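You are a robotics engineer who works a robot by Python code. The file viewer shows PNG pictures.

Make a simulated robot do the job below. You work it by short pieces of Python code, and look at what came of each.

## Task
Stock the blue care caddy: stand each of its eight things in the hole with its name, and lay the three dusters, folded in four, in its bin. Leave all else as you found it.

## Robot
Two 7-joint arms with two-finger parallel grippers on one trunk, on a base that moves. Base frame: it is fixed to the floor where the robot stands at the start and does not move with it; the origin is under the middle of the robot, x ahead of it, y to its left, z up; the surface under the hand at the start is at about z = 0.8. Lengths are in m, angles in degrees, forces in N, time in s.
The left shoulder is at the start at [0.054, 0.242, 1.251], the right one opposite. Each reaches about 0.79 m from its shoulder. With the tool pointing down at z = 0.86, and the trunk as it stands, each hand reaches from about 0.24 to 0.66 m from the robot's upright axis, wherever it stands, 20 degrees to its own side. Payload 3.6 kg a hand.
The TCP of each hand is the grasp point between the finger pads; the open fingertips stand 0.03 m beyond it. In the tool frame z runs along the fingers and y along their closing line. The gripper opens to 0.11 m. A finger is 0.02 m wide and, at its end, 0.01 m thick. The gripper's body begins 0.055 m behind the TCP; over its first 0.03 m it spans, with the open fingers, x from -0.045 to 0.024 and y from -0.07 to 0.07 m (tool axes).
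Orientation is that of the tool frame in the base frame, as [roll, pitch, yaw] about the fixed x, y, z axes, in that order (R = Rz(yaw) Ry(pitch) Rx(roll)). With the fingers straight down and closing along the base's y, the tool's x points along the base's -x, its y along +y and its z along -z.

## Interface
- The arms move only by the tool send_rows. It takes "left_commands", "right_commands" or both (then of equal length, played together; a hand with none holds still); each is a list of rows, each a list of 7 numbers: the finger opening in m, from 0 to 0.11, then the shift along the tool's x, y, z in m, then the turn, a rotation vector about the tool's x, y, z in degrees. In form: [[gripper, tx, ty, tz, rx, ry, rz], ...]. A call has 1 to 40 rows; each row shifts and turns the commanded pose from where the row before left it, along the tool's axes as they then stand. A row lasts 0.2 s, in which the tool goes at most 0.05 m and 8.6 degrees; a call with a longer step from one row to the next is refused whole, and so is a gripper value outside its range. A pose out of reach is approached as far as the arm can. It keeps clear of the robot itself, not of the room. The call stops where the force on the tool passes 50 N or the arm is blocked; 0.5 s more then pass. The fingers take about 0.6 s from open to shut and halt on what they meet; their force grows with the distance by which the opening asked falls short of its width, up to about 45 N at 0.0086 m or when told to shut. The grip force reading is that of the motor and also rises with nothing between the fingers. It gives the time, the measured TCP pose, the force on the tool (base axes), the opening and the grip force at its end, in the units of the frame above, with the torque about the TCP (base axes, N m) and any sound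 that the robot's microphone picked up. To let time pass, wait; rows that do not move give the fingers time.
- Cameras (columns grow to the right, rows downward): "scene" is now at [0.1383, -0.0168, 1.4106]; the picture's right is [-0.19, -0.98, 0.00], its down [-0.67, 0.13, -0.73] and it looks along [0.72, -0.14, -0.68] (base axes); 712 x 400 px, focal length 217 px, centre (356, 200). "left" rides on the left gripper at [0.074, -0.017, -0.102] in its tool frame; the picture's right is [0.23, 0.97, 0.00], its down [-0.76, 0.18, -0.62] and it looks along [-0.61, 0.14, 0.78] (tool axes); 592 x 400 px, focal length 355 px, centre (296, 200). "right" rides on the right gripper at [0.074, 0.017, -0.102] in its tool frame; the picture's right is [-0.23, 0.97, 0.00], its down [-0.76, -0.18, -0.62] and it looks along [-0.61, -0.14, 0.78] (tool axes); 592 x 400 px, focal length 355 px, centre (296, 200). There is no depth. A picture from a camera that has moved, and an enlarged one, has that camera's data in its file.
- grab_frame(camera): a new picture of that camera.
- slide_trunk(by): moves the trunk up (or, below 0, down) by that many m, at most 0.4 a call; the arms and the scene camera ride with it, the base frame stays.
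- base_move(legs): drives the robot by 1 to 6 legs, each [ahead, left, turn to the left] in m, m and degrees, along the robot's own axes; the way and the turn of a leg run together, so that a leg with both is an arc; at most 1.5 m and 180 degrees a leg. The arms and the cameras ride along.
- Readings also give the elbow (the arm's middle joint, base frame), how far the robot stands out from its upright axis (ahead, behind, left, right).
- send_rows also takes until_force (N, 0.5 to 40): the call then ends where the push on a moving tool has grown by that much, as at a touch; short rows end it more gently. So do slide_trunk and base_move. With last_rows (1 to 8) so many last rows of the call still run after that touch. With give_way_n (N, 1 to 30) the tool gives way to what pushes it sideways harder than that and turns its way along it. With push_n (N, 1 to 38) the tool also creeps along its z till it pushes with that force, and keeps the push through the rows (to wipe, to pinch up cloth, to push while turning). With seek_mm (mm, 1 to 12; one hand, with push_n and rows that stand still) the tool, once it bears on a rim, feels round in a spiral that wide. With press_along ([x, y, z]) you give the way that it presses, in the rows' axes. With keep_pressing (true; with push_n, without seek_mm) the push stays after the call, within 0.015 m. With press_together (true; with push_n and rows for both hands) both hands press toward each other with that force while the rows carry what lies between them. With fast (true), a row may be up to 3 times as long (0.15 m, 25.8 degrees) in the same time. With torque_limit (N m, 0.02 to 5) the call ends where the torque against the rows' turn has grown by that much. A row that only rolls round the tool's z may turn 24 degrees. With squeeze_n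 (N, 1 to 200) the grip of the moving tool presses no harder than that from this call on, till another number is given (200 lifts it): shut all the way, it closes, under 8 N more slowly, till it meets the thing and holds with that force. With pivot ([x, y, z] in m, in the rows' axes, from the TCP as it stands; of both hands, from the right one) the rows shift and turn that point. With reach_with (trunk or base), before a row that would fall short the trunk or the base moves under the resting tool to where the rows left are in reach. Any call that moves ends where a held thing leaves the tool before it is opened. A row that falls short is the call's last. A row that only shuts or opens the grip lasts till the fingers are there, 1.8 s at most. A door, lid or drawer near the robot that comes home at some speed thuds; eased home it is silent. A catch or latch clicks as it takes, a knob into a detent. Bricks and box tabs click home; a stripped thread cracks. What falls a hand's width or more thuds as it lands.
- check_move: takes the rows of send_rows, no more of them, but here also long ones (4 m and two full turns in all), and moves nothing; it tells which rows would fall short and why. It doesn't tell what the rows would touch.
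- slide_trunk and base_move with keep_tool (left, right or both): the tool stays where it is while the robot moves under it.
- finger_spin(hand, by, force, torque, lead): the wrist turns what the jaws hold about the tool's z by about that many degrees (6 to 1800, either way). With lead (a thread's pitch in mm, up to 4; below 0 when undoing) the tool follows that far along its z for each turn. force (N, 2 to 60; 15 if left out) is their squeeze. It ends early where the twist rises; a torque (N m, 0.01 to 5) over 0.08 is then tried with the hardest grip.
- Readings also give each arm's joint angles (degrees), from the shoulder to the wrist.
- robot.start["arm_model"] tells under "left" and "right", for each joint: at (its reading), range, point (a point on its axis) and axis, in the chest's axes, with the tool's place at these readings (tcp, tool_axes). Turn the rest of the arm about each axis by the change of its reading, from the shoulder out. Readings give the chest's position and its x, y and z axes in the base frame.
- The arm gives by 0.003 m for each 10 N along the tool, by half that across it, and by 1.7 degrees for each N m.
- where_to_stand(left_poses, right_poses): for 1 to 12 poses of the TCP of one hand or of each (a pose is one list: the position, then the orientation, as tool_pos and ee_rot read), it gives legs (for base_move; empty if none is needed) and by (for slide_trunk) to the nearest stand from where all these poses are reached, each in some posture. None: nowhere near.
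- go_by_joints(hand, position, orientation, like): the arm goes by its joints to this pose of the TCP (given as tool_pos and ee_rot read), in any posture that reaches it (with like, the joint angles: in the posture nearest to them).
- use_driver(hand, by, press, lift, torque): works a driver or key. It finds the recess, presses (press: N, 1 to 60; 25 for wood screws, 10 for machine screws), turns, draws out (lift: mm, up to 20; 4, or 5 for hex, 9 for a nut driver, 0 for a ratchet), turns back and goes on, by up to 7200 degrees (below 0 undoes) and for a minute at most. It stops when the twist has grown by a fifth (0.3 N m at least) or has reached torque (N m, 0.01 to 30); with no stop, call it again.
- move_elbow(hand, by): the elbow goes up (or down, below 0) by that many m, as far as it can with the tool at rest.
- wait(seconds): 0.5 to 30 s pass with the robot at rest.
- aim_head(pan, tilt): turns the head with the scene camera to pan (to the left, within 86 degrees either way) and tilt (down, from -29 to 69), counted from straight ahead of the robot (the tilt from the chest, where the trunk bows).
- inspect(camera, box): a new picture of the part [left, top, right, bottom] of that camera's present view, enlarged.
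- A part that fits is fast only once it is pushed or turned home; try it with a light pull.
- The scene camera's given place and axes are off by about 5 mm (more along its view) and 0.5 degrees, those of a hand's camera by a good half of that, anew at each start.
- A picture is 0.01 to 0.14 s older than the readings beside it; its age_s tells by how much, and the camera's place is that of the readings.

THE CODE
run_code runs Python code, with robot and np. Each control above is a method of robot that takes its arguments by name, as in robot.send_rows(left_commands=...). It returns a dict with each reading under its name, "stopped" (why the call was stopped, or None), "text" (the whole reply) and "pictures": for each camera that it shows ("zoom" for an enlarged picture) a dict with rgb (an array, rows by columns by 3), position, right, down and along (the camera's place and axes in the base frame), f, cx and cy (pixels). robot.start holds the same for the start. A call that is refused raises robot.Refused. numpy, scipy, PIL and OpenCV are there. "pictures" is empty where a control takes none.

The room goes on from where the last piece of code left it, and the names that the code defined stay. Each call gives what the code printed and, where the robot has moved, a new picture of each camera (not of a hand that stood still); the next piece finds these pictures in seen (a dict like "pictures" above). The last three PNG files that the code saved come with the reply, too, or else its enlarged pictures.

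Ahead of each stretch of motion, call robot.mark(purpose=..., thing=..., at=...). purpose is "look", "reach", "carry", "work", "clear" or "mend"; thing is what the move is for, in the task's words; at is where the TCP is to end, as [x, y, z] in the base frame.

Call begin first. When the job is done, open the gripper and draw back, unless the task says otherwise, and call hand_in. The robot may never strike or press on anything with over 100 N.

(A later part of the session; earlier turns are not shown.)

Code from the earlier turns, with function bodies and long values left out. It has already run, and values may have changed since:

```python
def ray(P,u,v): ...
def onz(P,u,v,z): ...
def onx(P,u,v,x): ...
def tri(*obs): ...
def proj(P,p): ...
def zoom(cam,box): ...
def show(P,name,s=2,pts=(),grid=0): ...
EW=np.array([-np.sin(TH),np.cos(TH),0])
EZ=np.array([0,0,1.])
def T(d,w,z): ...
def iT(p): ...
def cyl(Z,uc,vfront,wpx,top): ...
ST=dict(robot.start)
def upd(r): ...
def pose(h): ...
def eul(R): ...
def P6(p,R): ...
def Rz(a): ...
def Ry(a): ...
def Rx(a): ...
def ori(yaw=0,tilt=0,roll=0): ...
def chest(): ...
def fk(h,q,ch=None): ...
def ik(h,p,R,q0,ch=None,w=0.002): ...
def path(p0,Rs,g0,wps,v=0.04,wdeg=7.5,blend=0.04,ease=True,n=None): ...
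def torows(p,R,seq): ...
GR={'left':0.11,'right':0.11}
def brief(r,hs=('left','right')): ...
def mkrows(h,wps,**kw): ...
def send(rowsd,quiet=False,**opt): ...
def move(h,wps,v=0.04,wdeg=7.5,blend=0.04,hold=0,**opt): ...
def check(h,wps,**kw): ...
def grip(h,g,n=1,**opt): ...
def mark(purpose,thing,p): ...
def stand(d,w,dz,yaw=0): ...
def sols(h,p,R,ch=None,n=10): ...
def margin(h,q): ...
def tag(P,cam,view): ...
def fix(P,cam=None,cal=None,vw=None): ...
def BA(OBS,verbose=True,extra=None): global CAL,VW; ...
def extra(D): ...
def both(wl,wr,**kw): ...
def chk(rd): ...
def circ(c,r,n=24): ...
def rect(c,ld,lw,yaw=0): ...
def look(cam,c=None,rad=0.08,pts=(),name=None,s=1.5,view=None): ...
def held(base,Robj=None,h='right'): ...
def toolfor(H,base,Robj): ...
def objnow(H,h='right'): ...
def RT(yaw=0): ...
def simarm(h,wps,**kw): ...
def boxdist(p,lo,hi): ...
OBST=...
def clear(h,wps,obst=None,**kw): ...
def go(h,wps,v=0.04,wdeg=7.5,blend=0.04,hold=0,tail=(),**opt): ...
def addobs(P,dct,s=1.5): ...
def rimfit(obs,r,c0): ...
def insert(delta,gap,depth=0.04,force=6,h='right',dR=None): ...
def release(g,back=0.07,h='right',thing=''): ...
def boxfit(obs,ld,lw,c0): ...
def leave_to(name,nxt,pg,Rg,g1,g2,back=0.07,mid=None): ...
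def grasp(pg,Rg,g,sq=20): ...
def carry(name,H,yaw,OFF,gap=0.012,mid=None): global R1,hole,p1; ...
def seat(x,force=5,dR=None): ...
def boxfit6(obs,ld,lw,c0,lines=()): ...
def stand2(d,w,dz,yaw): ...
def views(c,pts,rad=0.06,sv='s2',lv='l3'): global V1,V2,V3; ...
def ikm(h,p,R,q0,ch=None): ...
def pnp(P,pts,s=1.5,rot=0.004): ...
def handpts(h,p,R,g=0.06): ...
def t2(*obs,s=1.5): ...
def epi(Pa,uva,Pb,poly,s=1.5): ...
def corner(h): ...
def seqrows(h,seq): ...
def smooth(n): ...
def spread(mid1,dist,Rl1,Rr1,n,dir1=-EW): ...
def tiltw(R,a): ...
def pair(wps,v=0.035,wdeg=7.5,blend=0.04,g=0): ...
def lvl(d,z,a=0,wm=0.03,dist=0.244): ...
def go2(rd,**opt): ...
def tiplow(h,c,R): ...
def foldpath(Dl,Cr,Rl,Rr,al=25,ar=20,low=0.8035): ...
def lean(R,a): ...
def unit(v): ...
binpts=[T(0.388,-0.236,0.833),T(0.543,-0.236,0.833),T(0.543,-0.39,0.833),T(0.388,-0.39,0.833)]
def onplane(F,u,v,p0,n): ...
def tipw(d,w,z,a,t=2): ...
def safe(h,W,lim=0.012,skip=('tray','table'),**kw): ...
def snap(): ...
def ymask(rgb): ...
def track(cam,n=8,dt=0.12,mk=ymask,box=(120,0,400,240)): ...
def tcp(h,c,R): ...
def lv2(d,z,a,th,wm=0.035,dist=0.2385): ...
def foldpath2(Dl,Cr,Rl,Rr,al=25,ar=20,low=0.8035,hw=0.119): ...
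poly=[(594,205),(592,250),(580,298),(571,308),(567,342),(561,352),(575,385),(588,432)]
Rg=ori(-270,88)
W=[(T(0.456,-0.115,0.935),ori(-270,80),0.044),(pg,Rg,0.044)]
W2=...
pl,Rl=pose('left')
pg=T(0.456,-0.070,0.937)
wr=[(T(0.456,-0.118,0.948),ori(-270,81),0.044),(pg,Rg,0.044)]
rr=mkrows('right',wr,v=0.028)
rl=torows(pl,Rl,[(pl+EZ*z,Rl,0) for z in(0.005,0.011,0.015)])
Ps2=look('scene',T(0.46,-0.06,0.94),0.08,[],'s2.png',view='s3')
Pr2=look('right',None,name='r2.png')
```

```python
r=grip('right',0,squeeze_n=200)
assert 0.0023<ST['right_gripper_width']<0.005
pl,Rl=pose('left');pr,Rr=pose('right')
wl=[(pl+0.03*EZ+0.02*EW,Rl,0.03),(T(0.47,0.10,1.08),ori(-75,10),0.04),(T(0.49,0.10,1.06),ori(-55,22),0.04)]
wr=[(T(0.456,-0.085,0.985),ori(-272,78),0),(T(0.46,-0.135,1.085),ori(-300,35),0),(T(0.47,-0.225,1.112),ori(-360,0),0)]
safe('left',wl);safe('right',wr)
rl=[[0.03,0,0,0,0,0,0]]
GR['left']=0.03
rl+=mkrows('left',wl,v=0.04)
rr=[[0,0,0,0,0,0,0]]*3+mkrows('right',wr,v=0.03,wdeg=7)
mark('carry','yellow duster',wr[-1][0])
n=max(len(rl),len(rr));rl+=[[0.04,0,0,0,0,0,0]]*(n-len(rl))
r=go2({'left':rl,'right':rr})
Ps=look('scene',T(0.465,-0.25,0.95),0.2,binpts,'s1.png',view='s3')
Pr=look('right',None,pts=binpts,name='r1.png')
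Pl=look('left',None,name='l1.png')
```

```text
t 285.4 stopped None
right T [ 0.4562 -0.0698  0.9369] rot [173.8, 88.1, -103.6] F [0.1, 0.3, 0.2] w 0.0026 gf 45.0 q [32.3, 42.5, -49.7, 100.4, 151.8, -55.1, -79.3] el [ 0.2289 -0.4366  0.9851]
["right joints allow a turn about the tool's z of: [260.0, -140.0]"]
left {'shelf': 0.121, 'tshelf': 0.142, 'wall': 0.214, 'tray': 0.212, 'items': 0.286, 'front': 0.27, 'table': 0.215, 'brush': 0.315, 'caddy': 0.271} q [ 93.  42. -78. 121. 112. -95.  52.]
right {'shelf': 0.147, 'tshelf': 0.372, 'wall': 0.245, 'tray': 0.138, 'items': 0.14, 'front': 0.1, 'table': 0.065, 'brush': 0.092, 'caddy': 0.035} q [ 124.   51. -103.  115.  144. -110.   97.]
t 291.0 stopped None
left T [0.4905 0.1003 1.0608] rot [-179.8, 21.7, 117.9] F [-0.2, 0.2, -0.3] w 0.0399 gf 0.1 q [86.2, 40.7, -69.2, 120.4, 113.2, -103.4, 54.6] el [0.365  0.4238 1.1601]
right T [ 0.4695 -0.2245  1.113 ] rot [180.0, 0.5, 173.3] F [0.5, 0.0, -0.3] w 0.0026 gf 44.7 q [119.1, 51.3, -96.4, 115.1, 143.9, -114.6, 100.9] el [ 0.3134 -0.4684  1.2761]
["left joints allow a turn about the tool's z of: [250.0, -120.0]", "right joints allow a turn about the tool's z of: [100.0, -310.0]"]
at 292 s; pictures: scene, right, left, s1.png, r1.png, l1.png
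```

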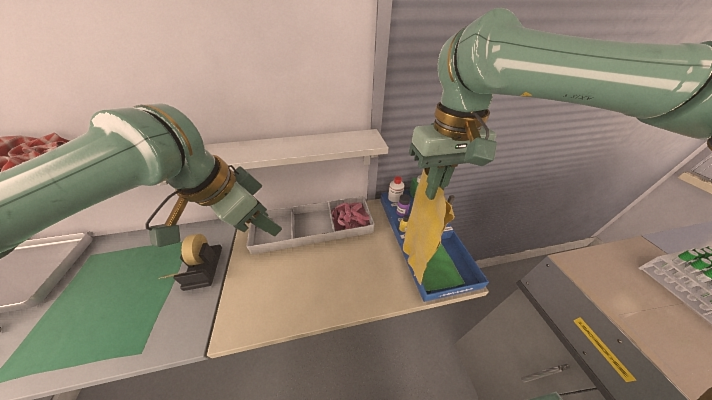

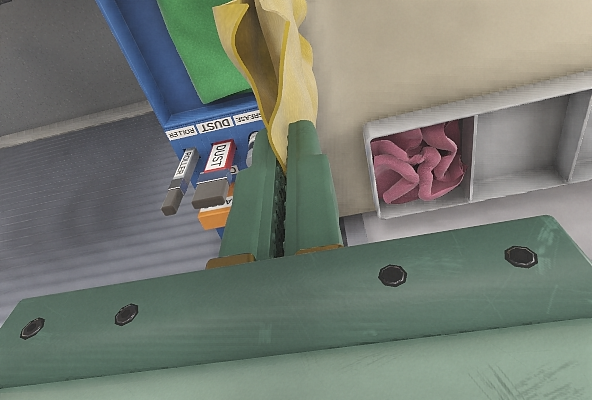

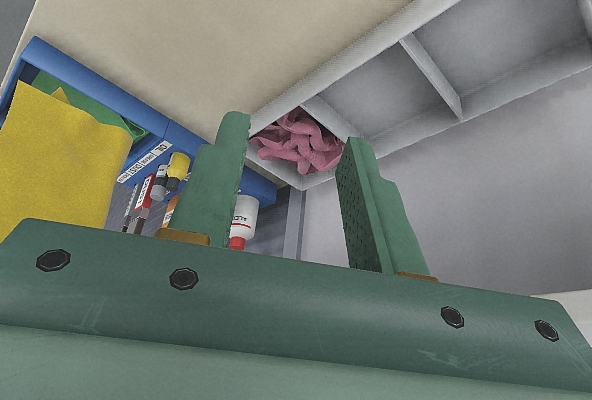

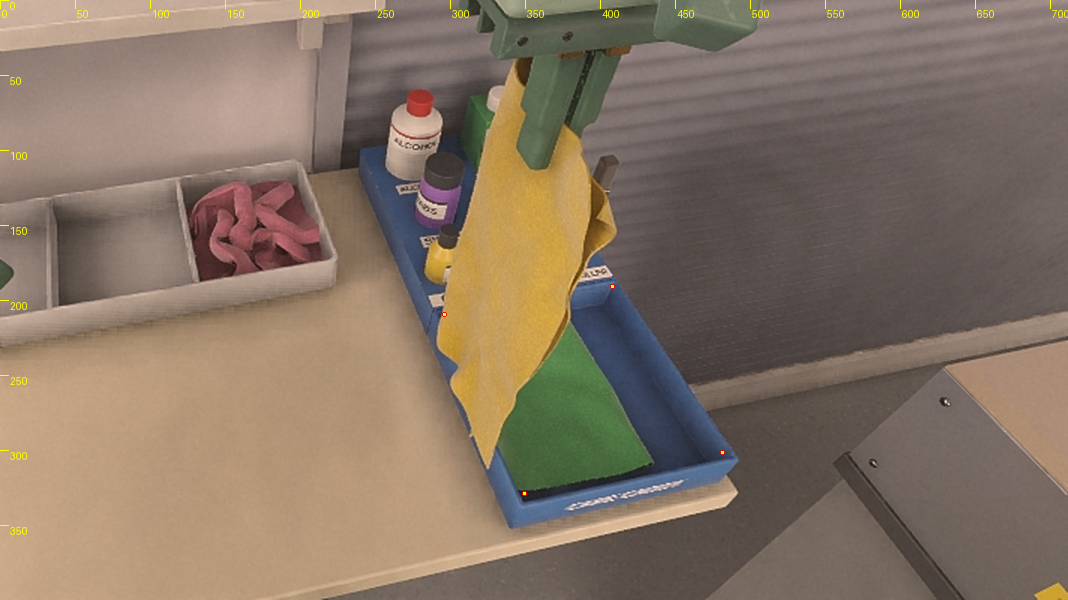

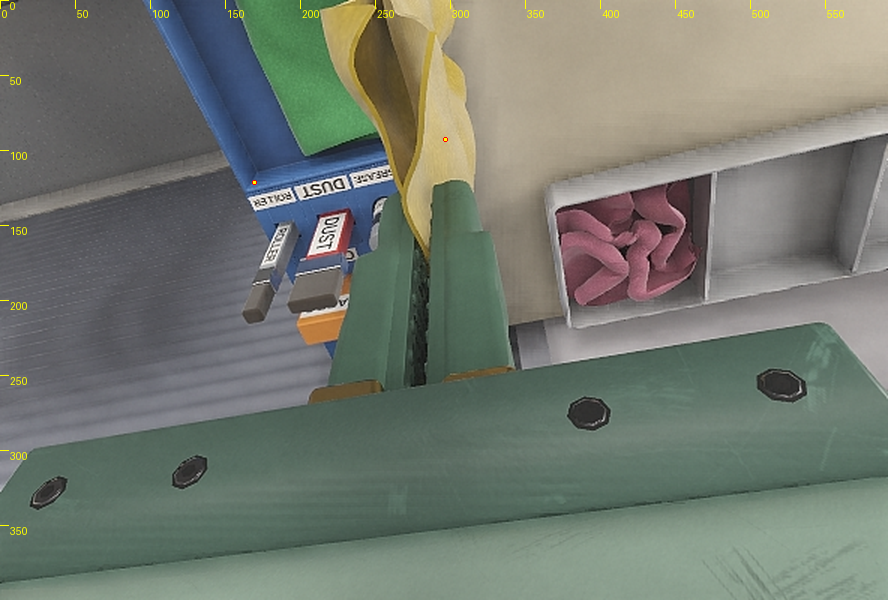

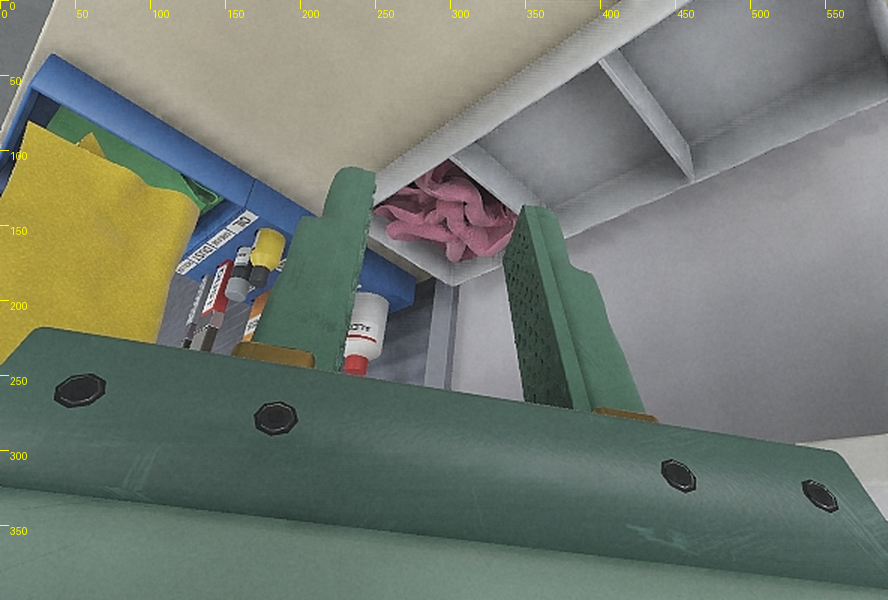

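```python
Ps2=look('scene',T(0.46,-0.225,0.87),0.09,[],'s2.png',view='s3')
Pl2=look('left',T(0.46,-0.225,0.87),0.09,[],'l2.png')
```

```text
at 293 s; pictures: s2.png, l2.png
```

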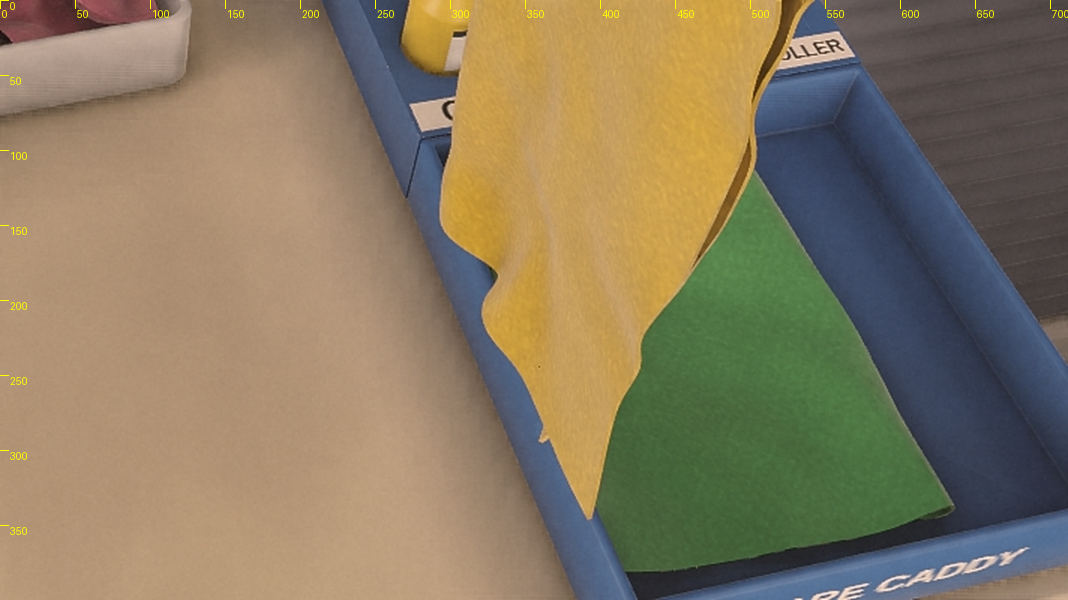

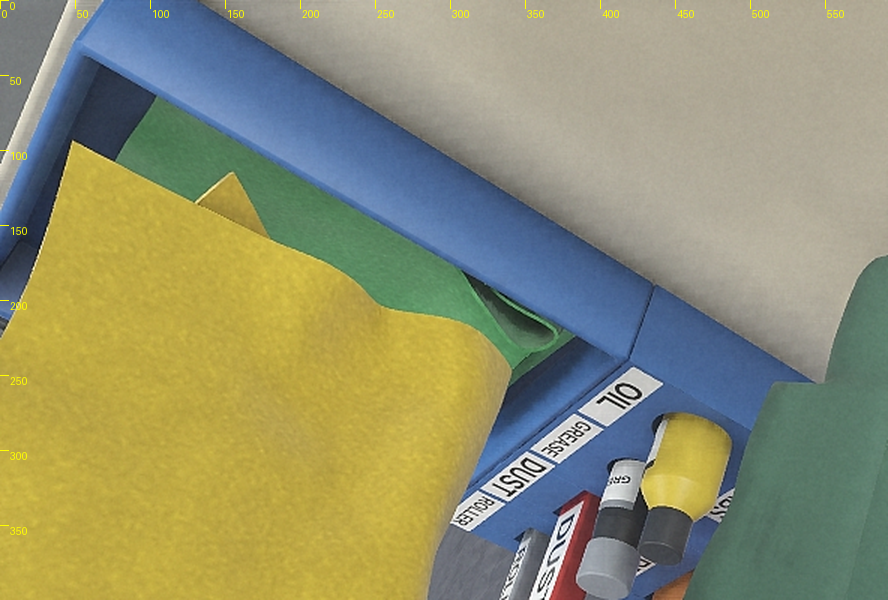

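```python
a=t2((Ps2,590,519),(Pl2,72,141));b=t2((Ps2,541,441),(Pl2,233,172));c=t2((Ps2,445,228),(Pl2,495,350))
p,R=pose('right');print(iT(p))
Fr=fix(Pr);Fs=fix(Ps)
for uv in[(433,29),(322,6)]:
    x=onplane(Fr,uv[0]/1.5,uv[1]/1.5,p+0.004*R[:,2],R[:,2]);print(uv,iT(x))
for uv in[(517,60)]:
    x=onplane(Fs,uv[0]/1.5,uv[1]/1.5,p+0.004*R[:,2],R[:,2]);print(uv,iT(x))
Ps3=look('scene',p,0.09,[],'s3.png',view='s3')
```

```text
[ 0.3905 -0.2121  0.8741] [0.0012, 0.0012]
[ 0.423  -0.2155  0.8552] [0.0012, 0.0012]
[ 0.4992 -0.2133  0.863 ] [0.0043, 0.0043]
[ 0.4695 -0.2245  1.113 ]
(433, 29) [ 0.413  -0.2094  1.1085]
(322, 6) [ 0.4048 -0.228   1.1084]
(517, 60) [ 0.5181 -0.2242  1.1094]
at 293 s; pictures: s3.png
```

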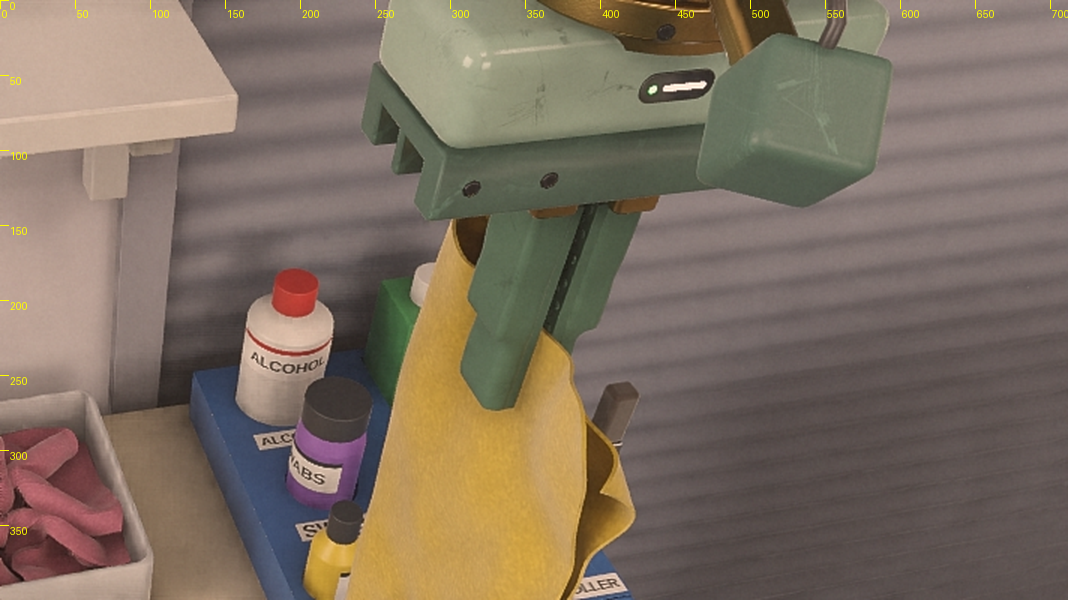

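```python
def RB(a,t=0): return lean(tiltw(ori(0,0),t),a)
W=[(T(0.481,-0.262,1.098),RB(0),0),(T(0.481,-0.276,1.062),RB(2),0),(T(0.481,-0.318,1.038),RB(7),0),(T(0.479,-0.372,0.988),RB(12),0),(T(0.476,-0.402,0.94),RB(12),0)]
safe('right',W,v=0.018)
mark('carry','yellow duster',W[-1][0])
r=go('right',W,v=0.018,wdeg=4,blend=0.02)
Ps=look('scene',T(0.465,-0.31,0.85),0.15,binpts,'s1.png',view='s3')
Pr=look('right',None,pts=binpts,name='r1.png')
Pl=look('left',T(0.465,-0.31,0.83),0.13,name='l1.png')
```

```text
right {'shelf': 0.144, 'tshelf': 0.467, 'wall': 0.236, 'tray': 0.24, 'items': 0.138, 'front': 0.094, 'table': 0.108, 'brush': 0.085, 'caddy': 0.073} q [  95.   76. -101.  102.  123.  -86.   48.]
t 296.2 stopped None
right T [ 0.4742 -0.4025  0.9394] rot [168.3, -0.3, 172.8] F [0.3, 0.5, 0.1] w 0.0026 gf 44.5 q [88.8, 76.6, -93.1, 102.5, 122.4, -88.4, 49.8] el [ 0.2084 -0.5387  1.1829]
["right joints allow a turn about the tool's z of: [120.0, -220.0]"]
at 297 s; pictures: scene, right, s1.png, r1.png, l1.png
```

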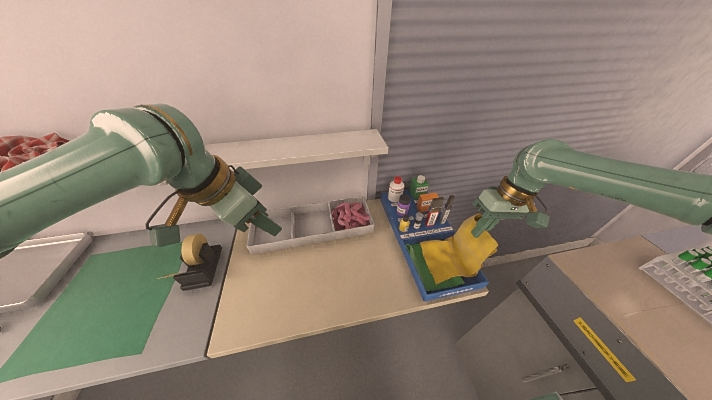

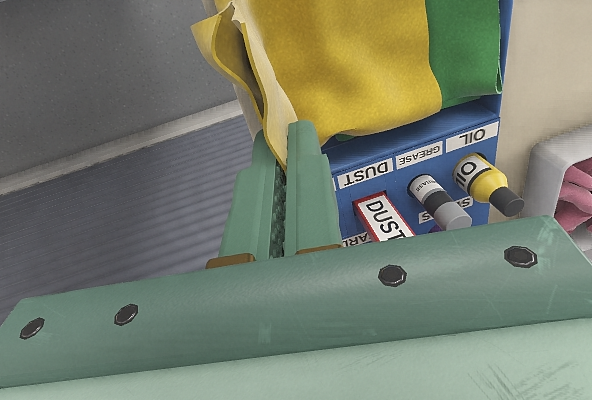

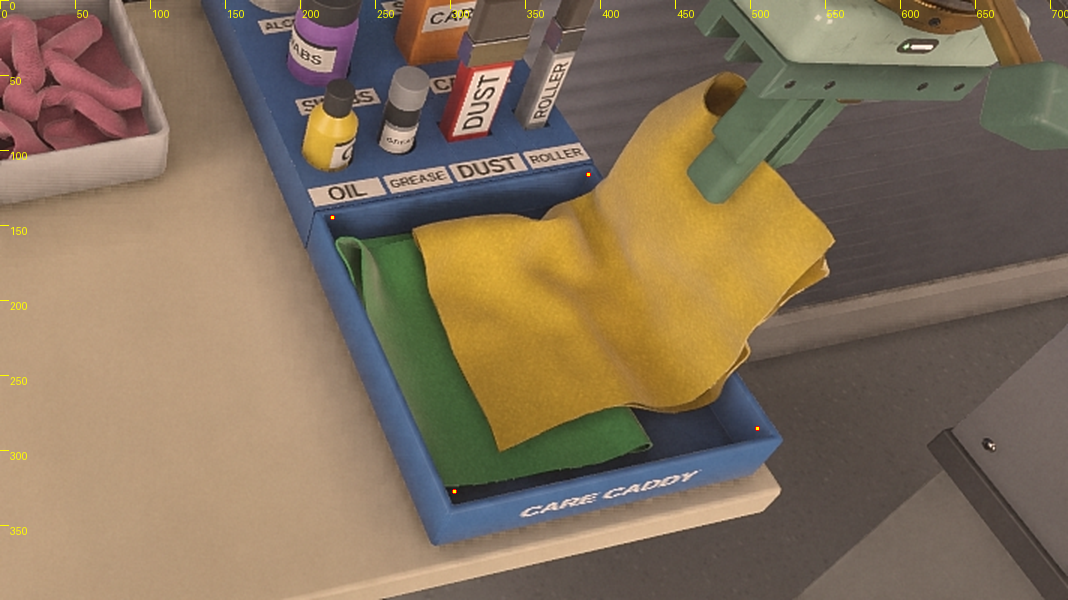

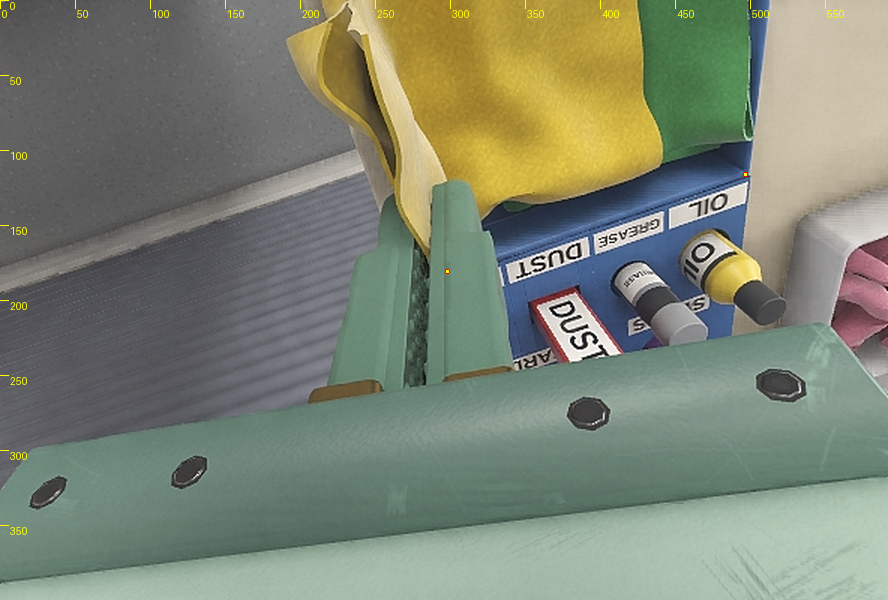

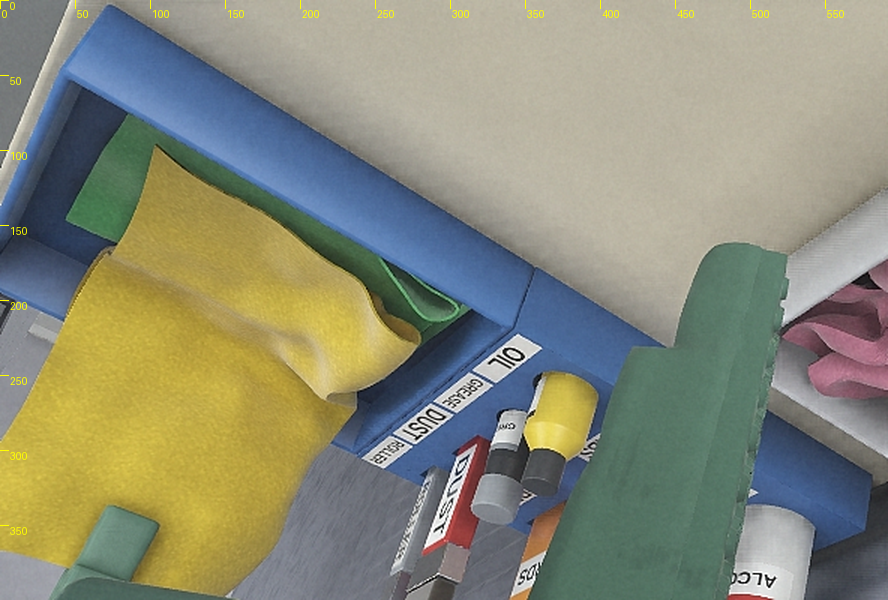

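```python
a=t2((Ps,501,449),(Pl,156,145));b=t2((Ps,414,229),(Pl,417,345));b2=t2((Ps,414,229),(Pr,662,162))
p,R=pose('right');Fs=fix(Ps)
for uv in[(834,241),(828,275),(725,73)]:
    x=onplane(Fs,uv[0]/1.5,uv[1]/1.5,p+0.004*R[:,2],R[:,2]);print(uv,iT(x),R.T@(x-p))
Pl2=look('left',T(0.45,-0.28,0.815),0.05,name='l2.png')
Ps2=look('scene',T(0.44,-0.32,0.815),0.06,name='s2.png',view='s3')
```

```text
[ 0.4105 -0.2767  0.8084] [0.0019, 0.0019]
[ 0.5261 -0.2766  0.8324] [0.0011, 0.0011]
[ 0.526  -0.2777  0.8303] [0.0024, 0.0024]
(834, 241) [ 0.4207 -0.4032  0.9354] [ 0.05345691 -0.00175508  0.004     ]
(828, 275) [ 0.4041 -0.386   0.9391] [0.0701825  0.01578505 0.004     ]
(725, 73) [ 0.5233 -0.4205  0.9314] [-0.04917526 -0.01904985  0.004     ]
at 297 s; pictures: l2.png, s2.png
```

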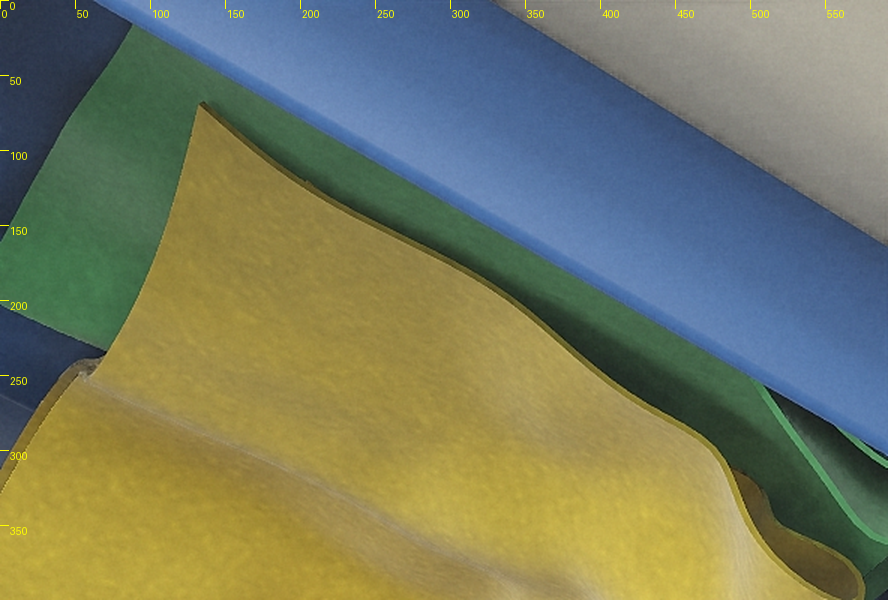

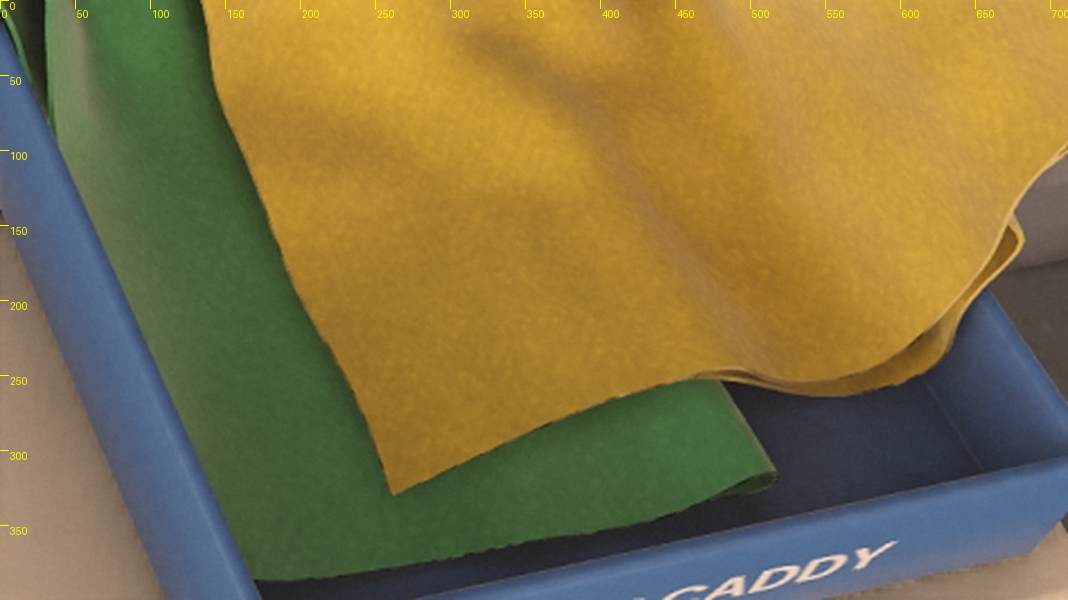

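```python
def tipb(d,w,z,a,t=0):
    R=RB(a,t);return (T(d,w,z)-0.03*R[:,2],R,0)
W=[tipb(0.476,-0.372,0.905,0),tipb(0.477,-0.335,0.885,-14),tipb(0.477,-0.310,0.855,-22),tipb(0.477,-0.299,0.828,-24)]
safe('right',W,v=0.02,skip=('caddy','table'))
mark('work','yellow duster',W[-1][0])
r=go('right',W,v=0.018,wdeg=6)
Ps=look('scene',T(0.465,-0.31,0.85),0.15,binpts,'s1.png',view='s3')
Pr=look('right',None,pts=binpts,name='r1.png')
Pl=look('left',T(0.465,-0.31,0.83),0.13,name='l1.png')
```

```text
right {'shelf': 0.136, 'tshelf': 0.464, 'wall': 0.238, 'tray': 0.11, 'items': 0.113, 'front': 0.055, 'table': 0.02, 'brush': 0.058, 'caddy': 0.0} q [  90.   43. -112.  107.  100. -106.  103.]
t 299.3 stopped None
right T [ 0.4778 -0.2863  0.8556] rot [-156.3, -0.1, 173.0] F [-0.2, -0.2, 0.3] w 0.0026 gf 45.1 q [87.8, 44.1, -109.5, 106.6, 100.2, -108.3, 103.2] el [ 0.3482 -0.4398  1.1489]
["right joints allow a turn about the tool's z of: [70.0, -280.0]"]
at 299 s; pictures: scene, right, s1.png, r1.png, l1.png
```

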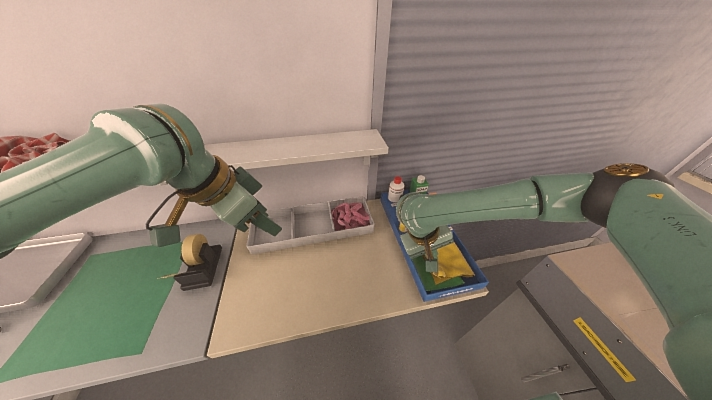

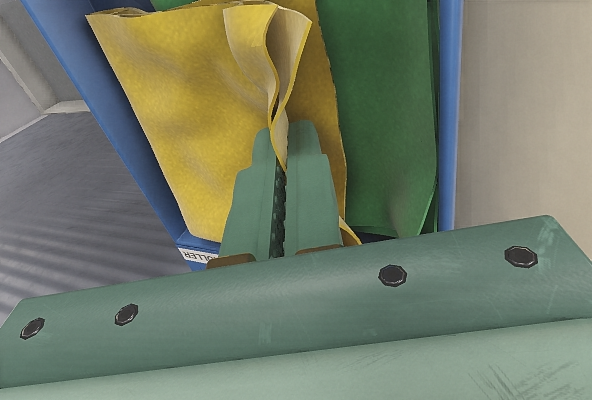

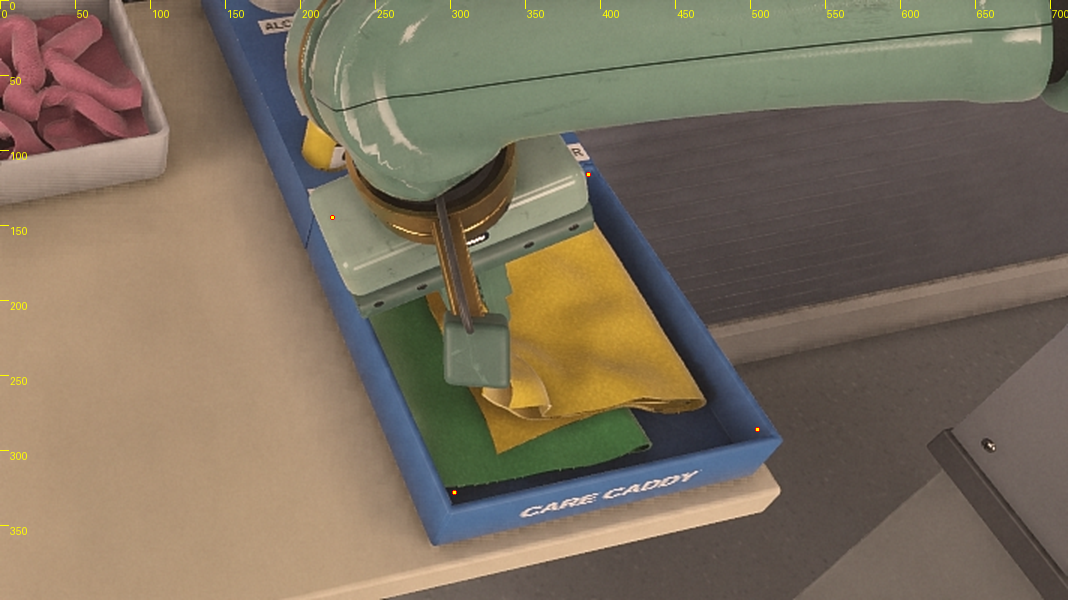

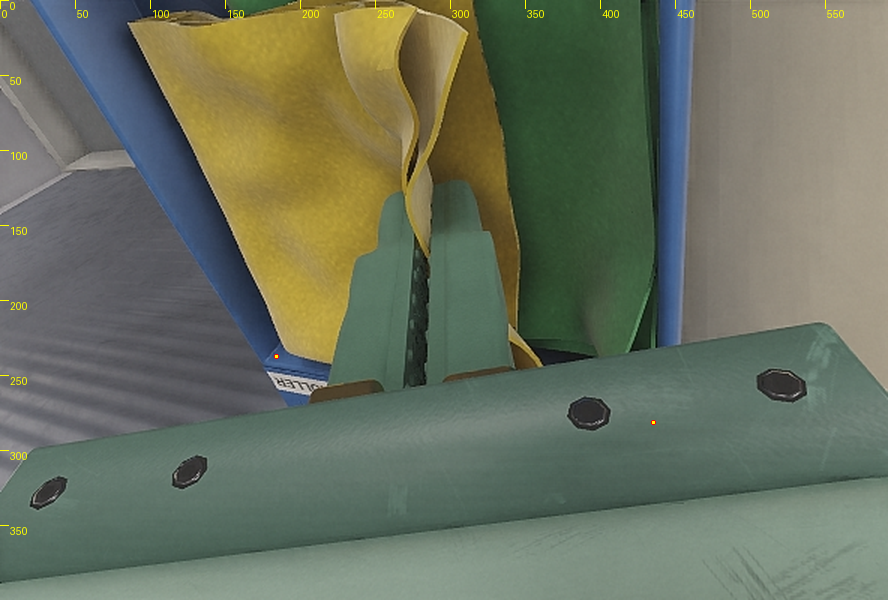

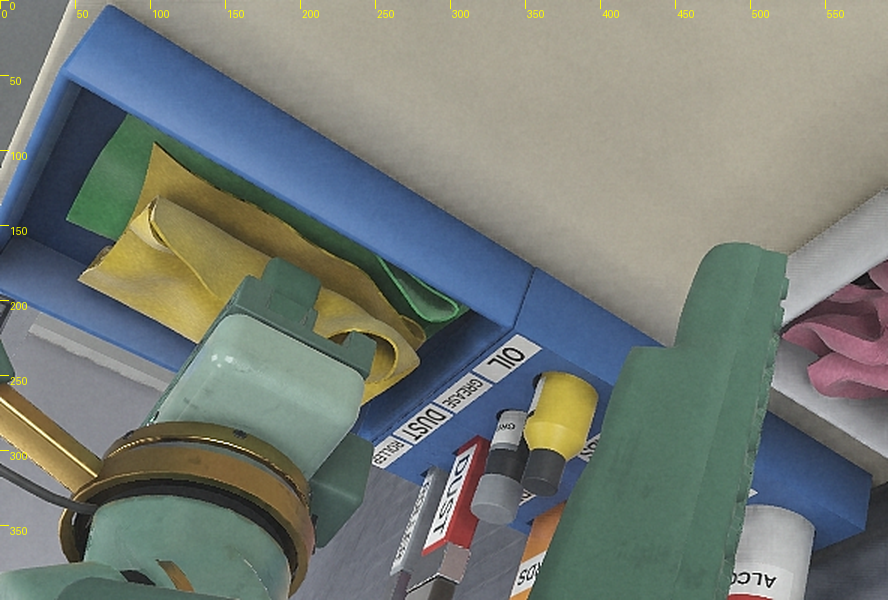

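```python
p,R=pose('right')
e=T(0.535,-0.135,0.985)
W=[(p-0.04*R[:,2]+0.006*EW,R,0.016),(T(0.49,-0.21,0.965),RB(-10,2),0.03),(e,RB(0,5),0.034)]
safe('right',W,skip=('caddy','table'))
mark('clear','yellow duster',W[0][0])
grip('right',0.016,quiet=True)
r=go('right',W,v=0.032,wdeg=7)
Ps=look('scene',T(0.465,-0.31,0.82),0.11,[],'s1.png',view='s3')
Prp=look('right',T(0.685,-0.10,0.81),0.085,[],'r1.png')
Plp=look('left',T(0.685,-0.10,0.81),0.085,name='l1.png')
```

```text
right {'shelf': 0.087, 'tshelf': 0.361, 'wall': 0.19, 'tray': 0.113, 'items': 0.112, 'front': 0.063, 'table': 0.038, 'brush': 0.058, 'caddy': 0.001} q [ 99.  34. -96. 102. 116. -99.  99.]
t 302.7 stopped None
right T [ 0.5356 -0.1354  0.9854] rot [-179.6, 5.2, 173.3] F [-0.1, 0.0, -0.1] w 0.0337 gf 0.1 q [97.7, 33.6, -94.6, 102.4, 115.3, -101.1, 100.2] el [ 0.3856 -0.391   1.1981]
["right joints allow a turn about the tool's z of: [100.0, -300.0]"]
at 303 s; pictures: scene, right, s1.png, r1.png, l1.png
```

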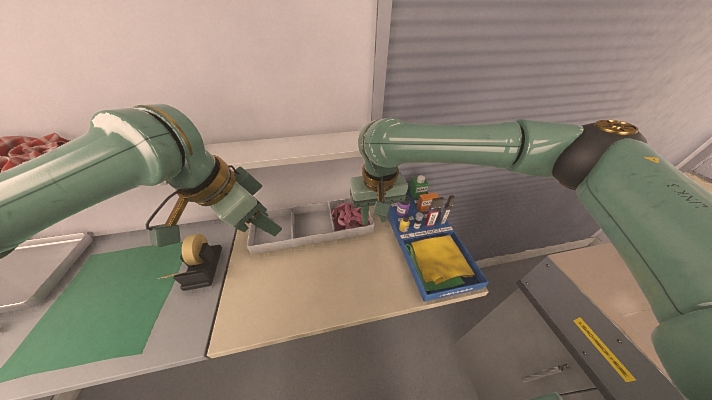

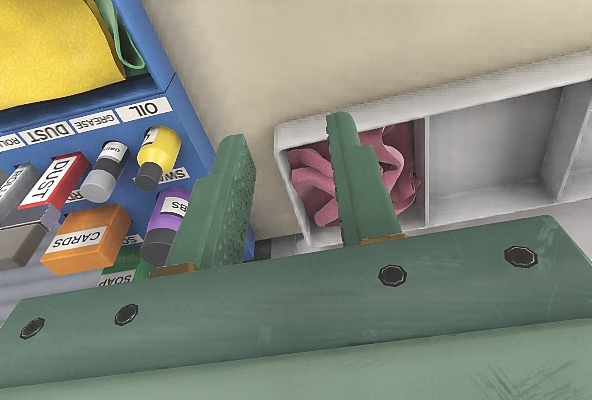

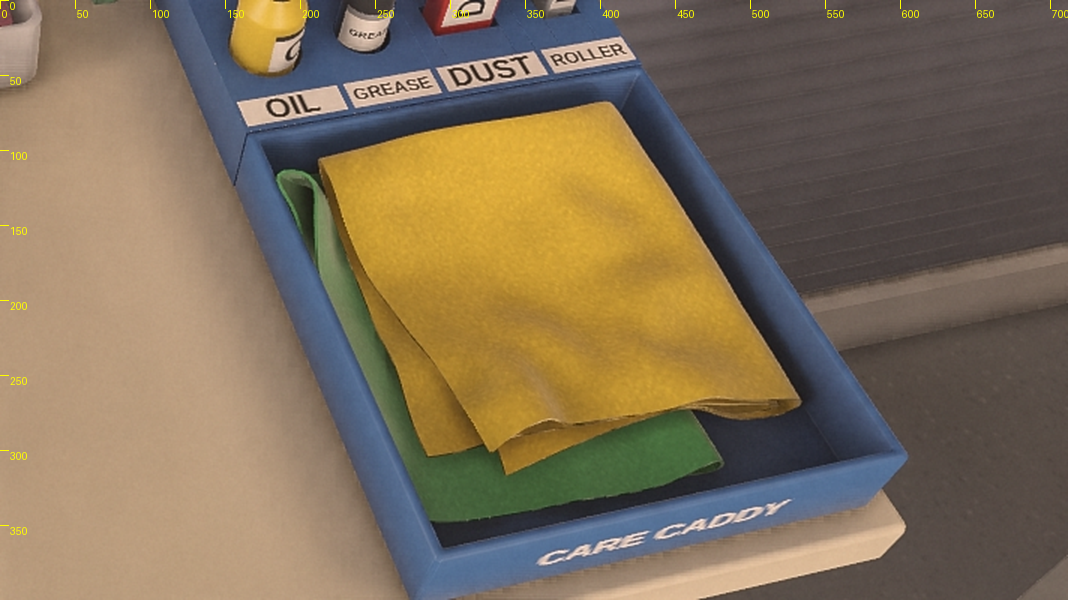

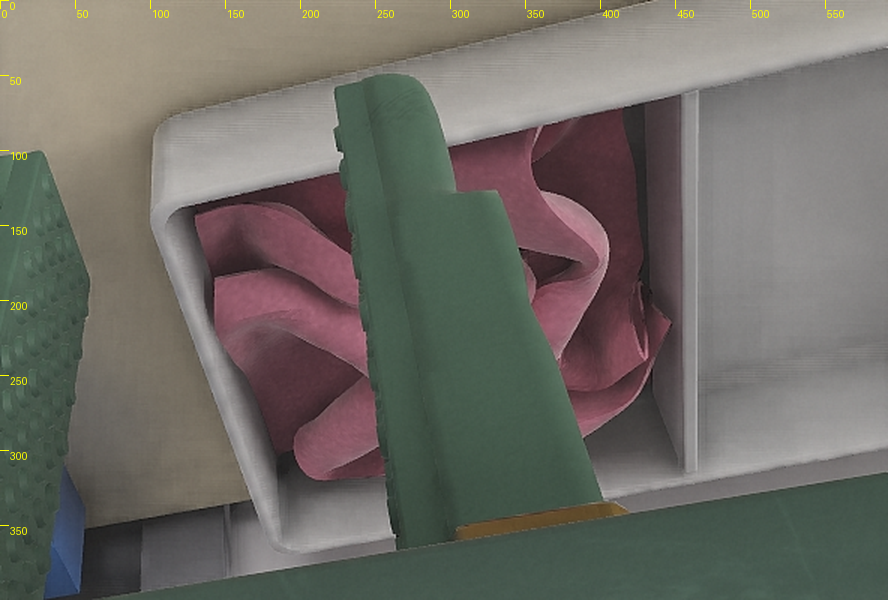

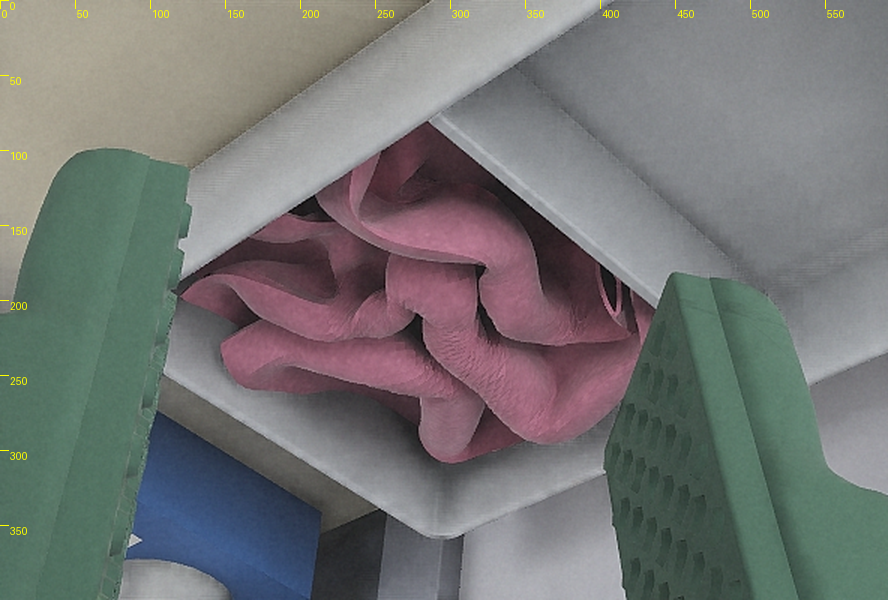

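```python
Rg=lean(tiltw(ori(-180,0),14),-6)
pre=T(0.618,-0.058,0.882)
wl=[(T(0.535,0.0,0.95),tiltw(ori(-135,0),16),0.032),(pre,Rg,0.03)]
wr=[(T(0.47,-0.20,1.0),ori(-320,25),0.03),(T(0.45,-0.225,1.02),ori(-272,60),0.03)]
safe('left',wl,skip=('tray',));safe('right',wr,skip=())
rd=both(wl,wr,v=0.04,wdeg=8.3)
rr=mkrows('right',wr,v=0.04,wdeg=8.3);print(len(rr),len(rd['left']))
rd['right']=rr+[[0.03,0,0,0,0,0,0]]*(len(rd['left'])-len(rr))
mark('reach','pink duster',pre)
r=go2(rd)
Pl1=look('left',None,name='l1.png')
Pl2=look('left',T(0.65,-0.07,0.81),0.055,[],'l2.png')
```

```text
left {'shelf': 0.016, 'tshelf': 0.133, 'wall': 0.072, 'tray': 0.004, 'items': 0.132, 'front': 0.131, 'table': 0.05, 'brush': 0.208, 'caddy': 0.139} q [ 83.  -3. -92.  57.  91. -82. -92.]
right {'shelf': 0.09, 'tshelf': 0.367, 'wall': 0.193, 'tray': 0.135, 'items': 0.123, 'front': 0.104, 'table': 0.158, 'brush': 0.114, 'caddy': 0.13} q [ 77.  77. -83. 114. 156. -60. -62.]
14 17
t 306.6 stopped None
left T [ 0.6182 -0.059   0.8822] rot [173.6, -14.0, -5.7] F [-0.3, 0.2, -0.3] w 0.0307 gf 0.1 q [73.0, -3.8, -74.0, 57.5, 78.9, -93.1, -92.8] el [0.3966 0.1917 1.078 ]
right T [ 0.4493 -0.2251  1.0198] rot [180.0, 60.1, -99.3] F [0.3, 0.4, 0.2] w 0.0304 gf 0.1 q [64.1, 76.7, -68.1, 114.8, 152.6, -61.7, -57.9] el [ 0.1972 -0.5391  1.155 ]
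["left joints allow a turn about the tool's z of: [80.0, -280.0]", "right joints allow a turn about the tool's z of: [240.0, -120.0]"]
at 307 s; pictures: scene, right, left, l1.png, l2.png
```

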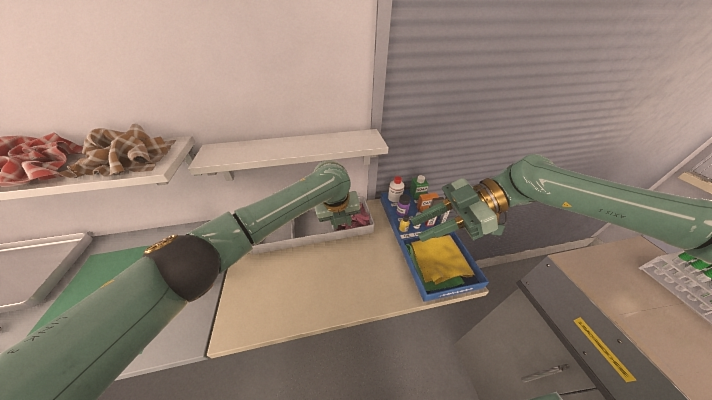

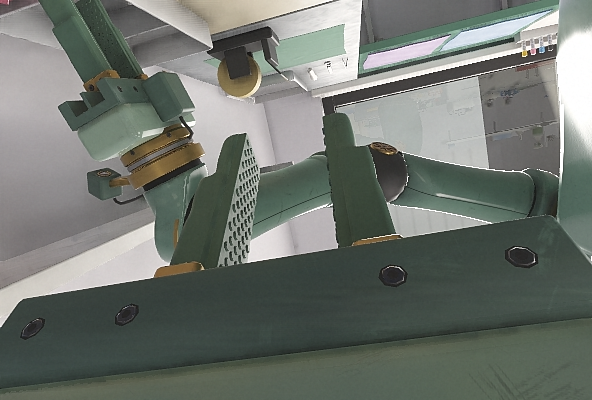

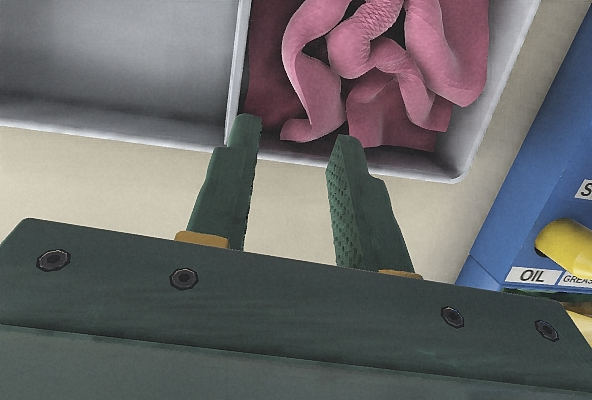

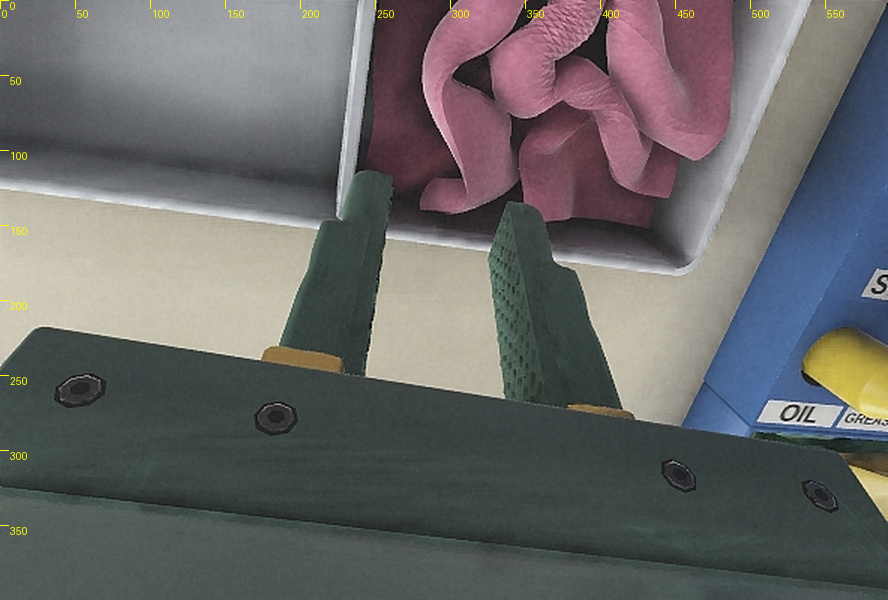

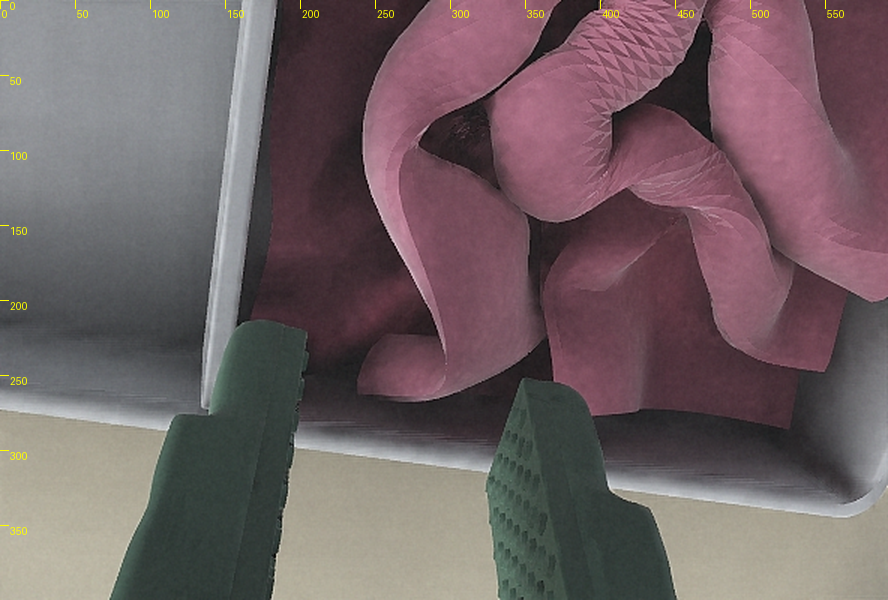

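```python
F2=fix(Pl2)
for nm,uv,z in [('NR corner',(790,428),0.802),('NR right edge',(797,372),0.802),('NR near edge',(640,410),0.802),('ridge end',(826,371),0.82),('ridge',(740,350),0.82),('L edge',(254,318),0.802),('L edge',(272,230),0.802),('L edge',(272,130),0.802),('L near edge',(310,372),0.802),('L near edge',(360,365),0.802),('L curl',(360,385),0.82),('L ridge',(420,280),0.825),('div right face',(210,410),0.835),('div right face',(240,300),0.835),('div right face',(276,10),0.835),('near rim in',(300,432),0.835),('near rim in',(830,503),0.835),('near rim out',(830,516),0.835),('right rim in',(880,450),0.835)]:
    print(nm,uv,iT(onz(F2,uv[0]/1.5,uv[1]/1.5,z)).round(4))
Pl3=look('left',T(0.635,-0.135,0.805),0.03,[],'l3.png')
Pl4=look('left',T(0.635,-0.05,0.805),0.03,[],'l4.png')
import cv2
from PIL import Image
for n_ in('l3.png','l4.png'):
    a=np.array(Image.open(n_).convert('RGB')).astype(float)/255;Image.fromarray((a**0.55*255).astype(np.uint8)).save(n_)
```

```text
NR corner (790, 428) [ 0.6219 -0.1594  0.802 ]
NR right edge (797, 372) [ 0.6342 -0.1559  0.802 ]
NR near edge (640, 410) [ 0.6198 -0.1233  0.802 ]
ridge end (826, 371) [ 0.6383 -0.1502  0.82  ]
ridge (740, 350) [ 0.639  -0.1307  0.82  ]
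L edge (254, 318) [ 0.624  -0.0394  0.802 ]
L edge (272, 230) [ 0.6408 -0.0401  0.802 ]
L edge (272, 130) [ 0.6578 -0.0373  0.802 ]
L near edge (310, 372) [ 0.6154 -0.052   0.802 ]
L near edge (360, 365) [ 0.6186 -0.0616  0.802 ]
L curl (360, 385) [ 0.6192 -0.0593  0.82  ]
L ridge (420, 280) [ 0.6406 -0.0649  0.825 ]
div right face (210, 410) [ 0.6145 -0.0327  0.835 ]
div right face (240, 300) [ 0.6334 -0.0348  0.835 ]
div right face (276, 10) [ 0.6748 -0.0337  0.835 ]
near rim in (300, 432) [ 0.6133 -0.0481  0.835 ]
near rim in (830, 503) [ 0.6163 -0.1518  0.835 ]
near rim out (830, 516) [ 0.6137 -0.153   0.835 ]
right rim in (880, 450) [ 0.6282 -0.1575  0.835 ]
at 307 s; pictures: l3.png, l4.png
```

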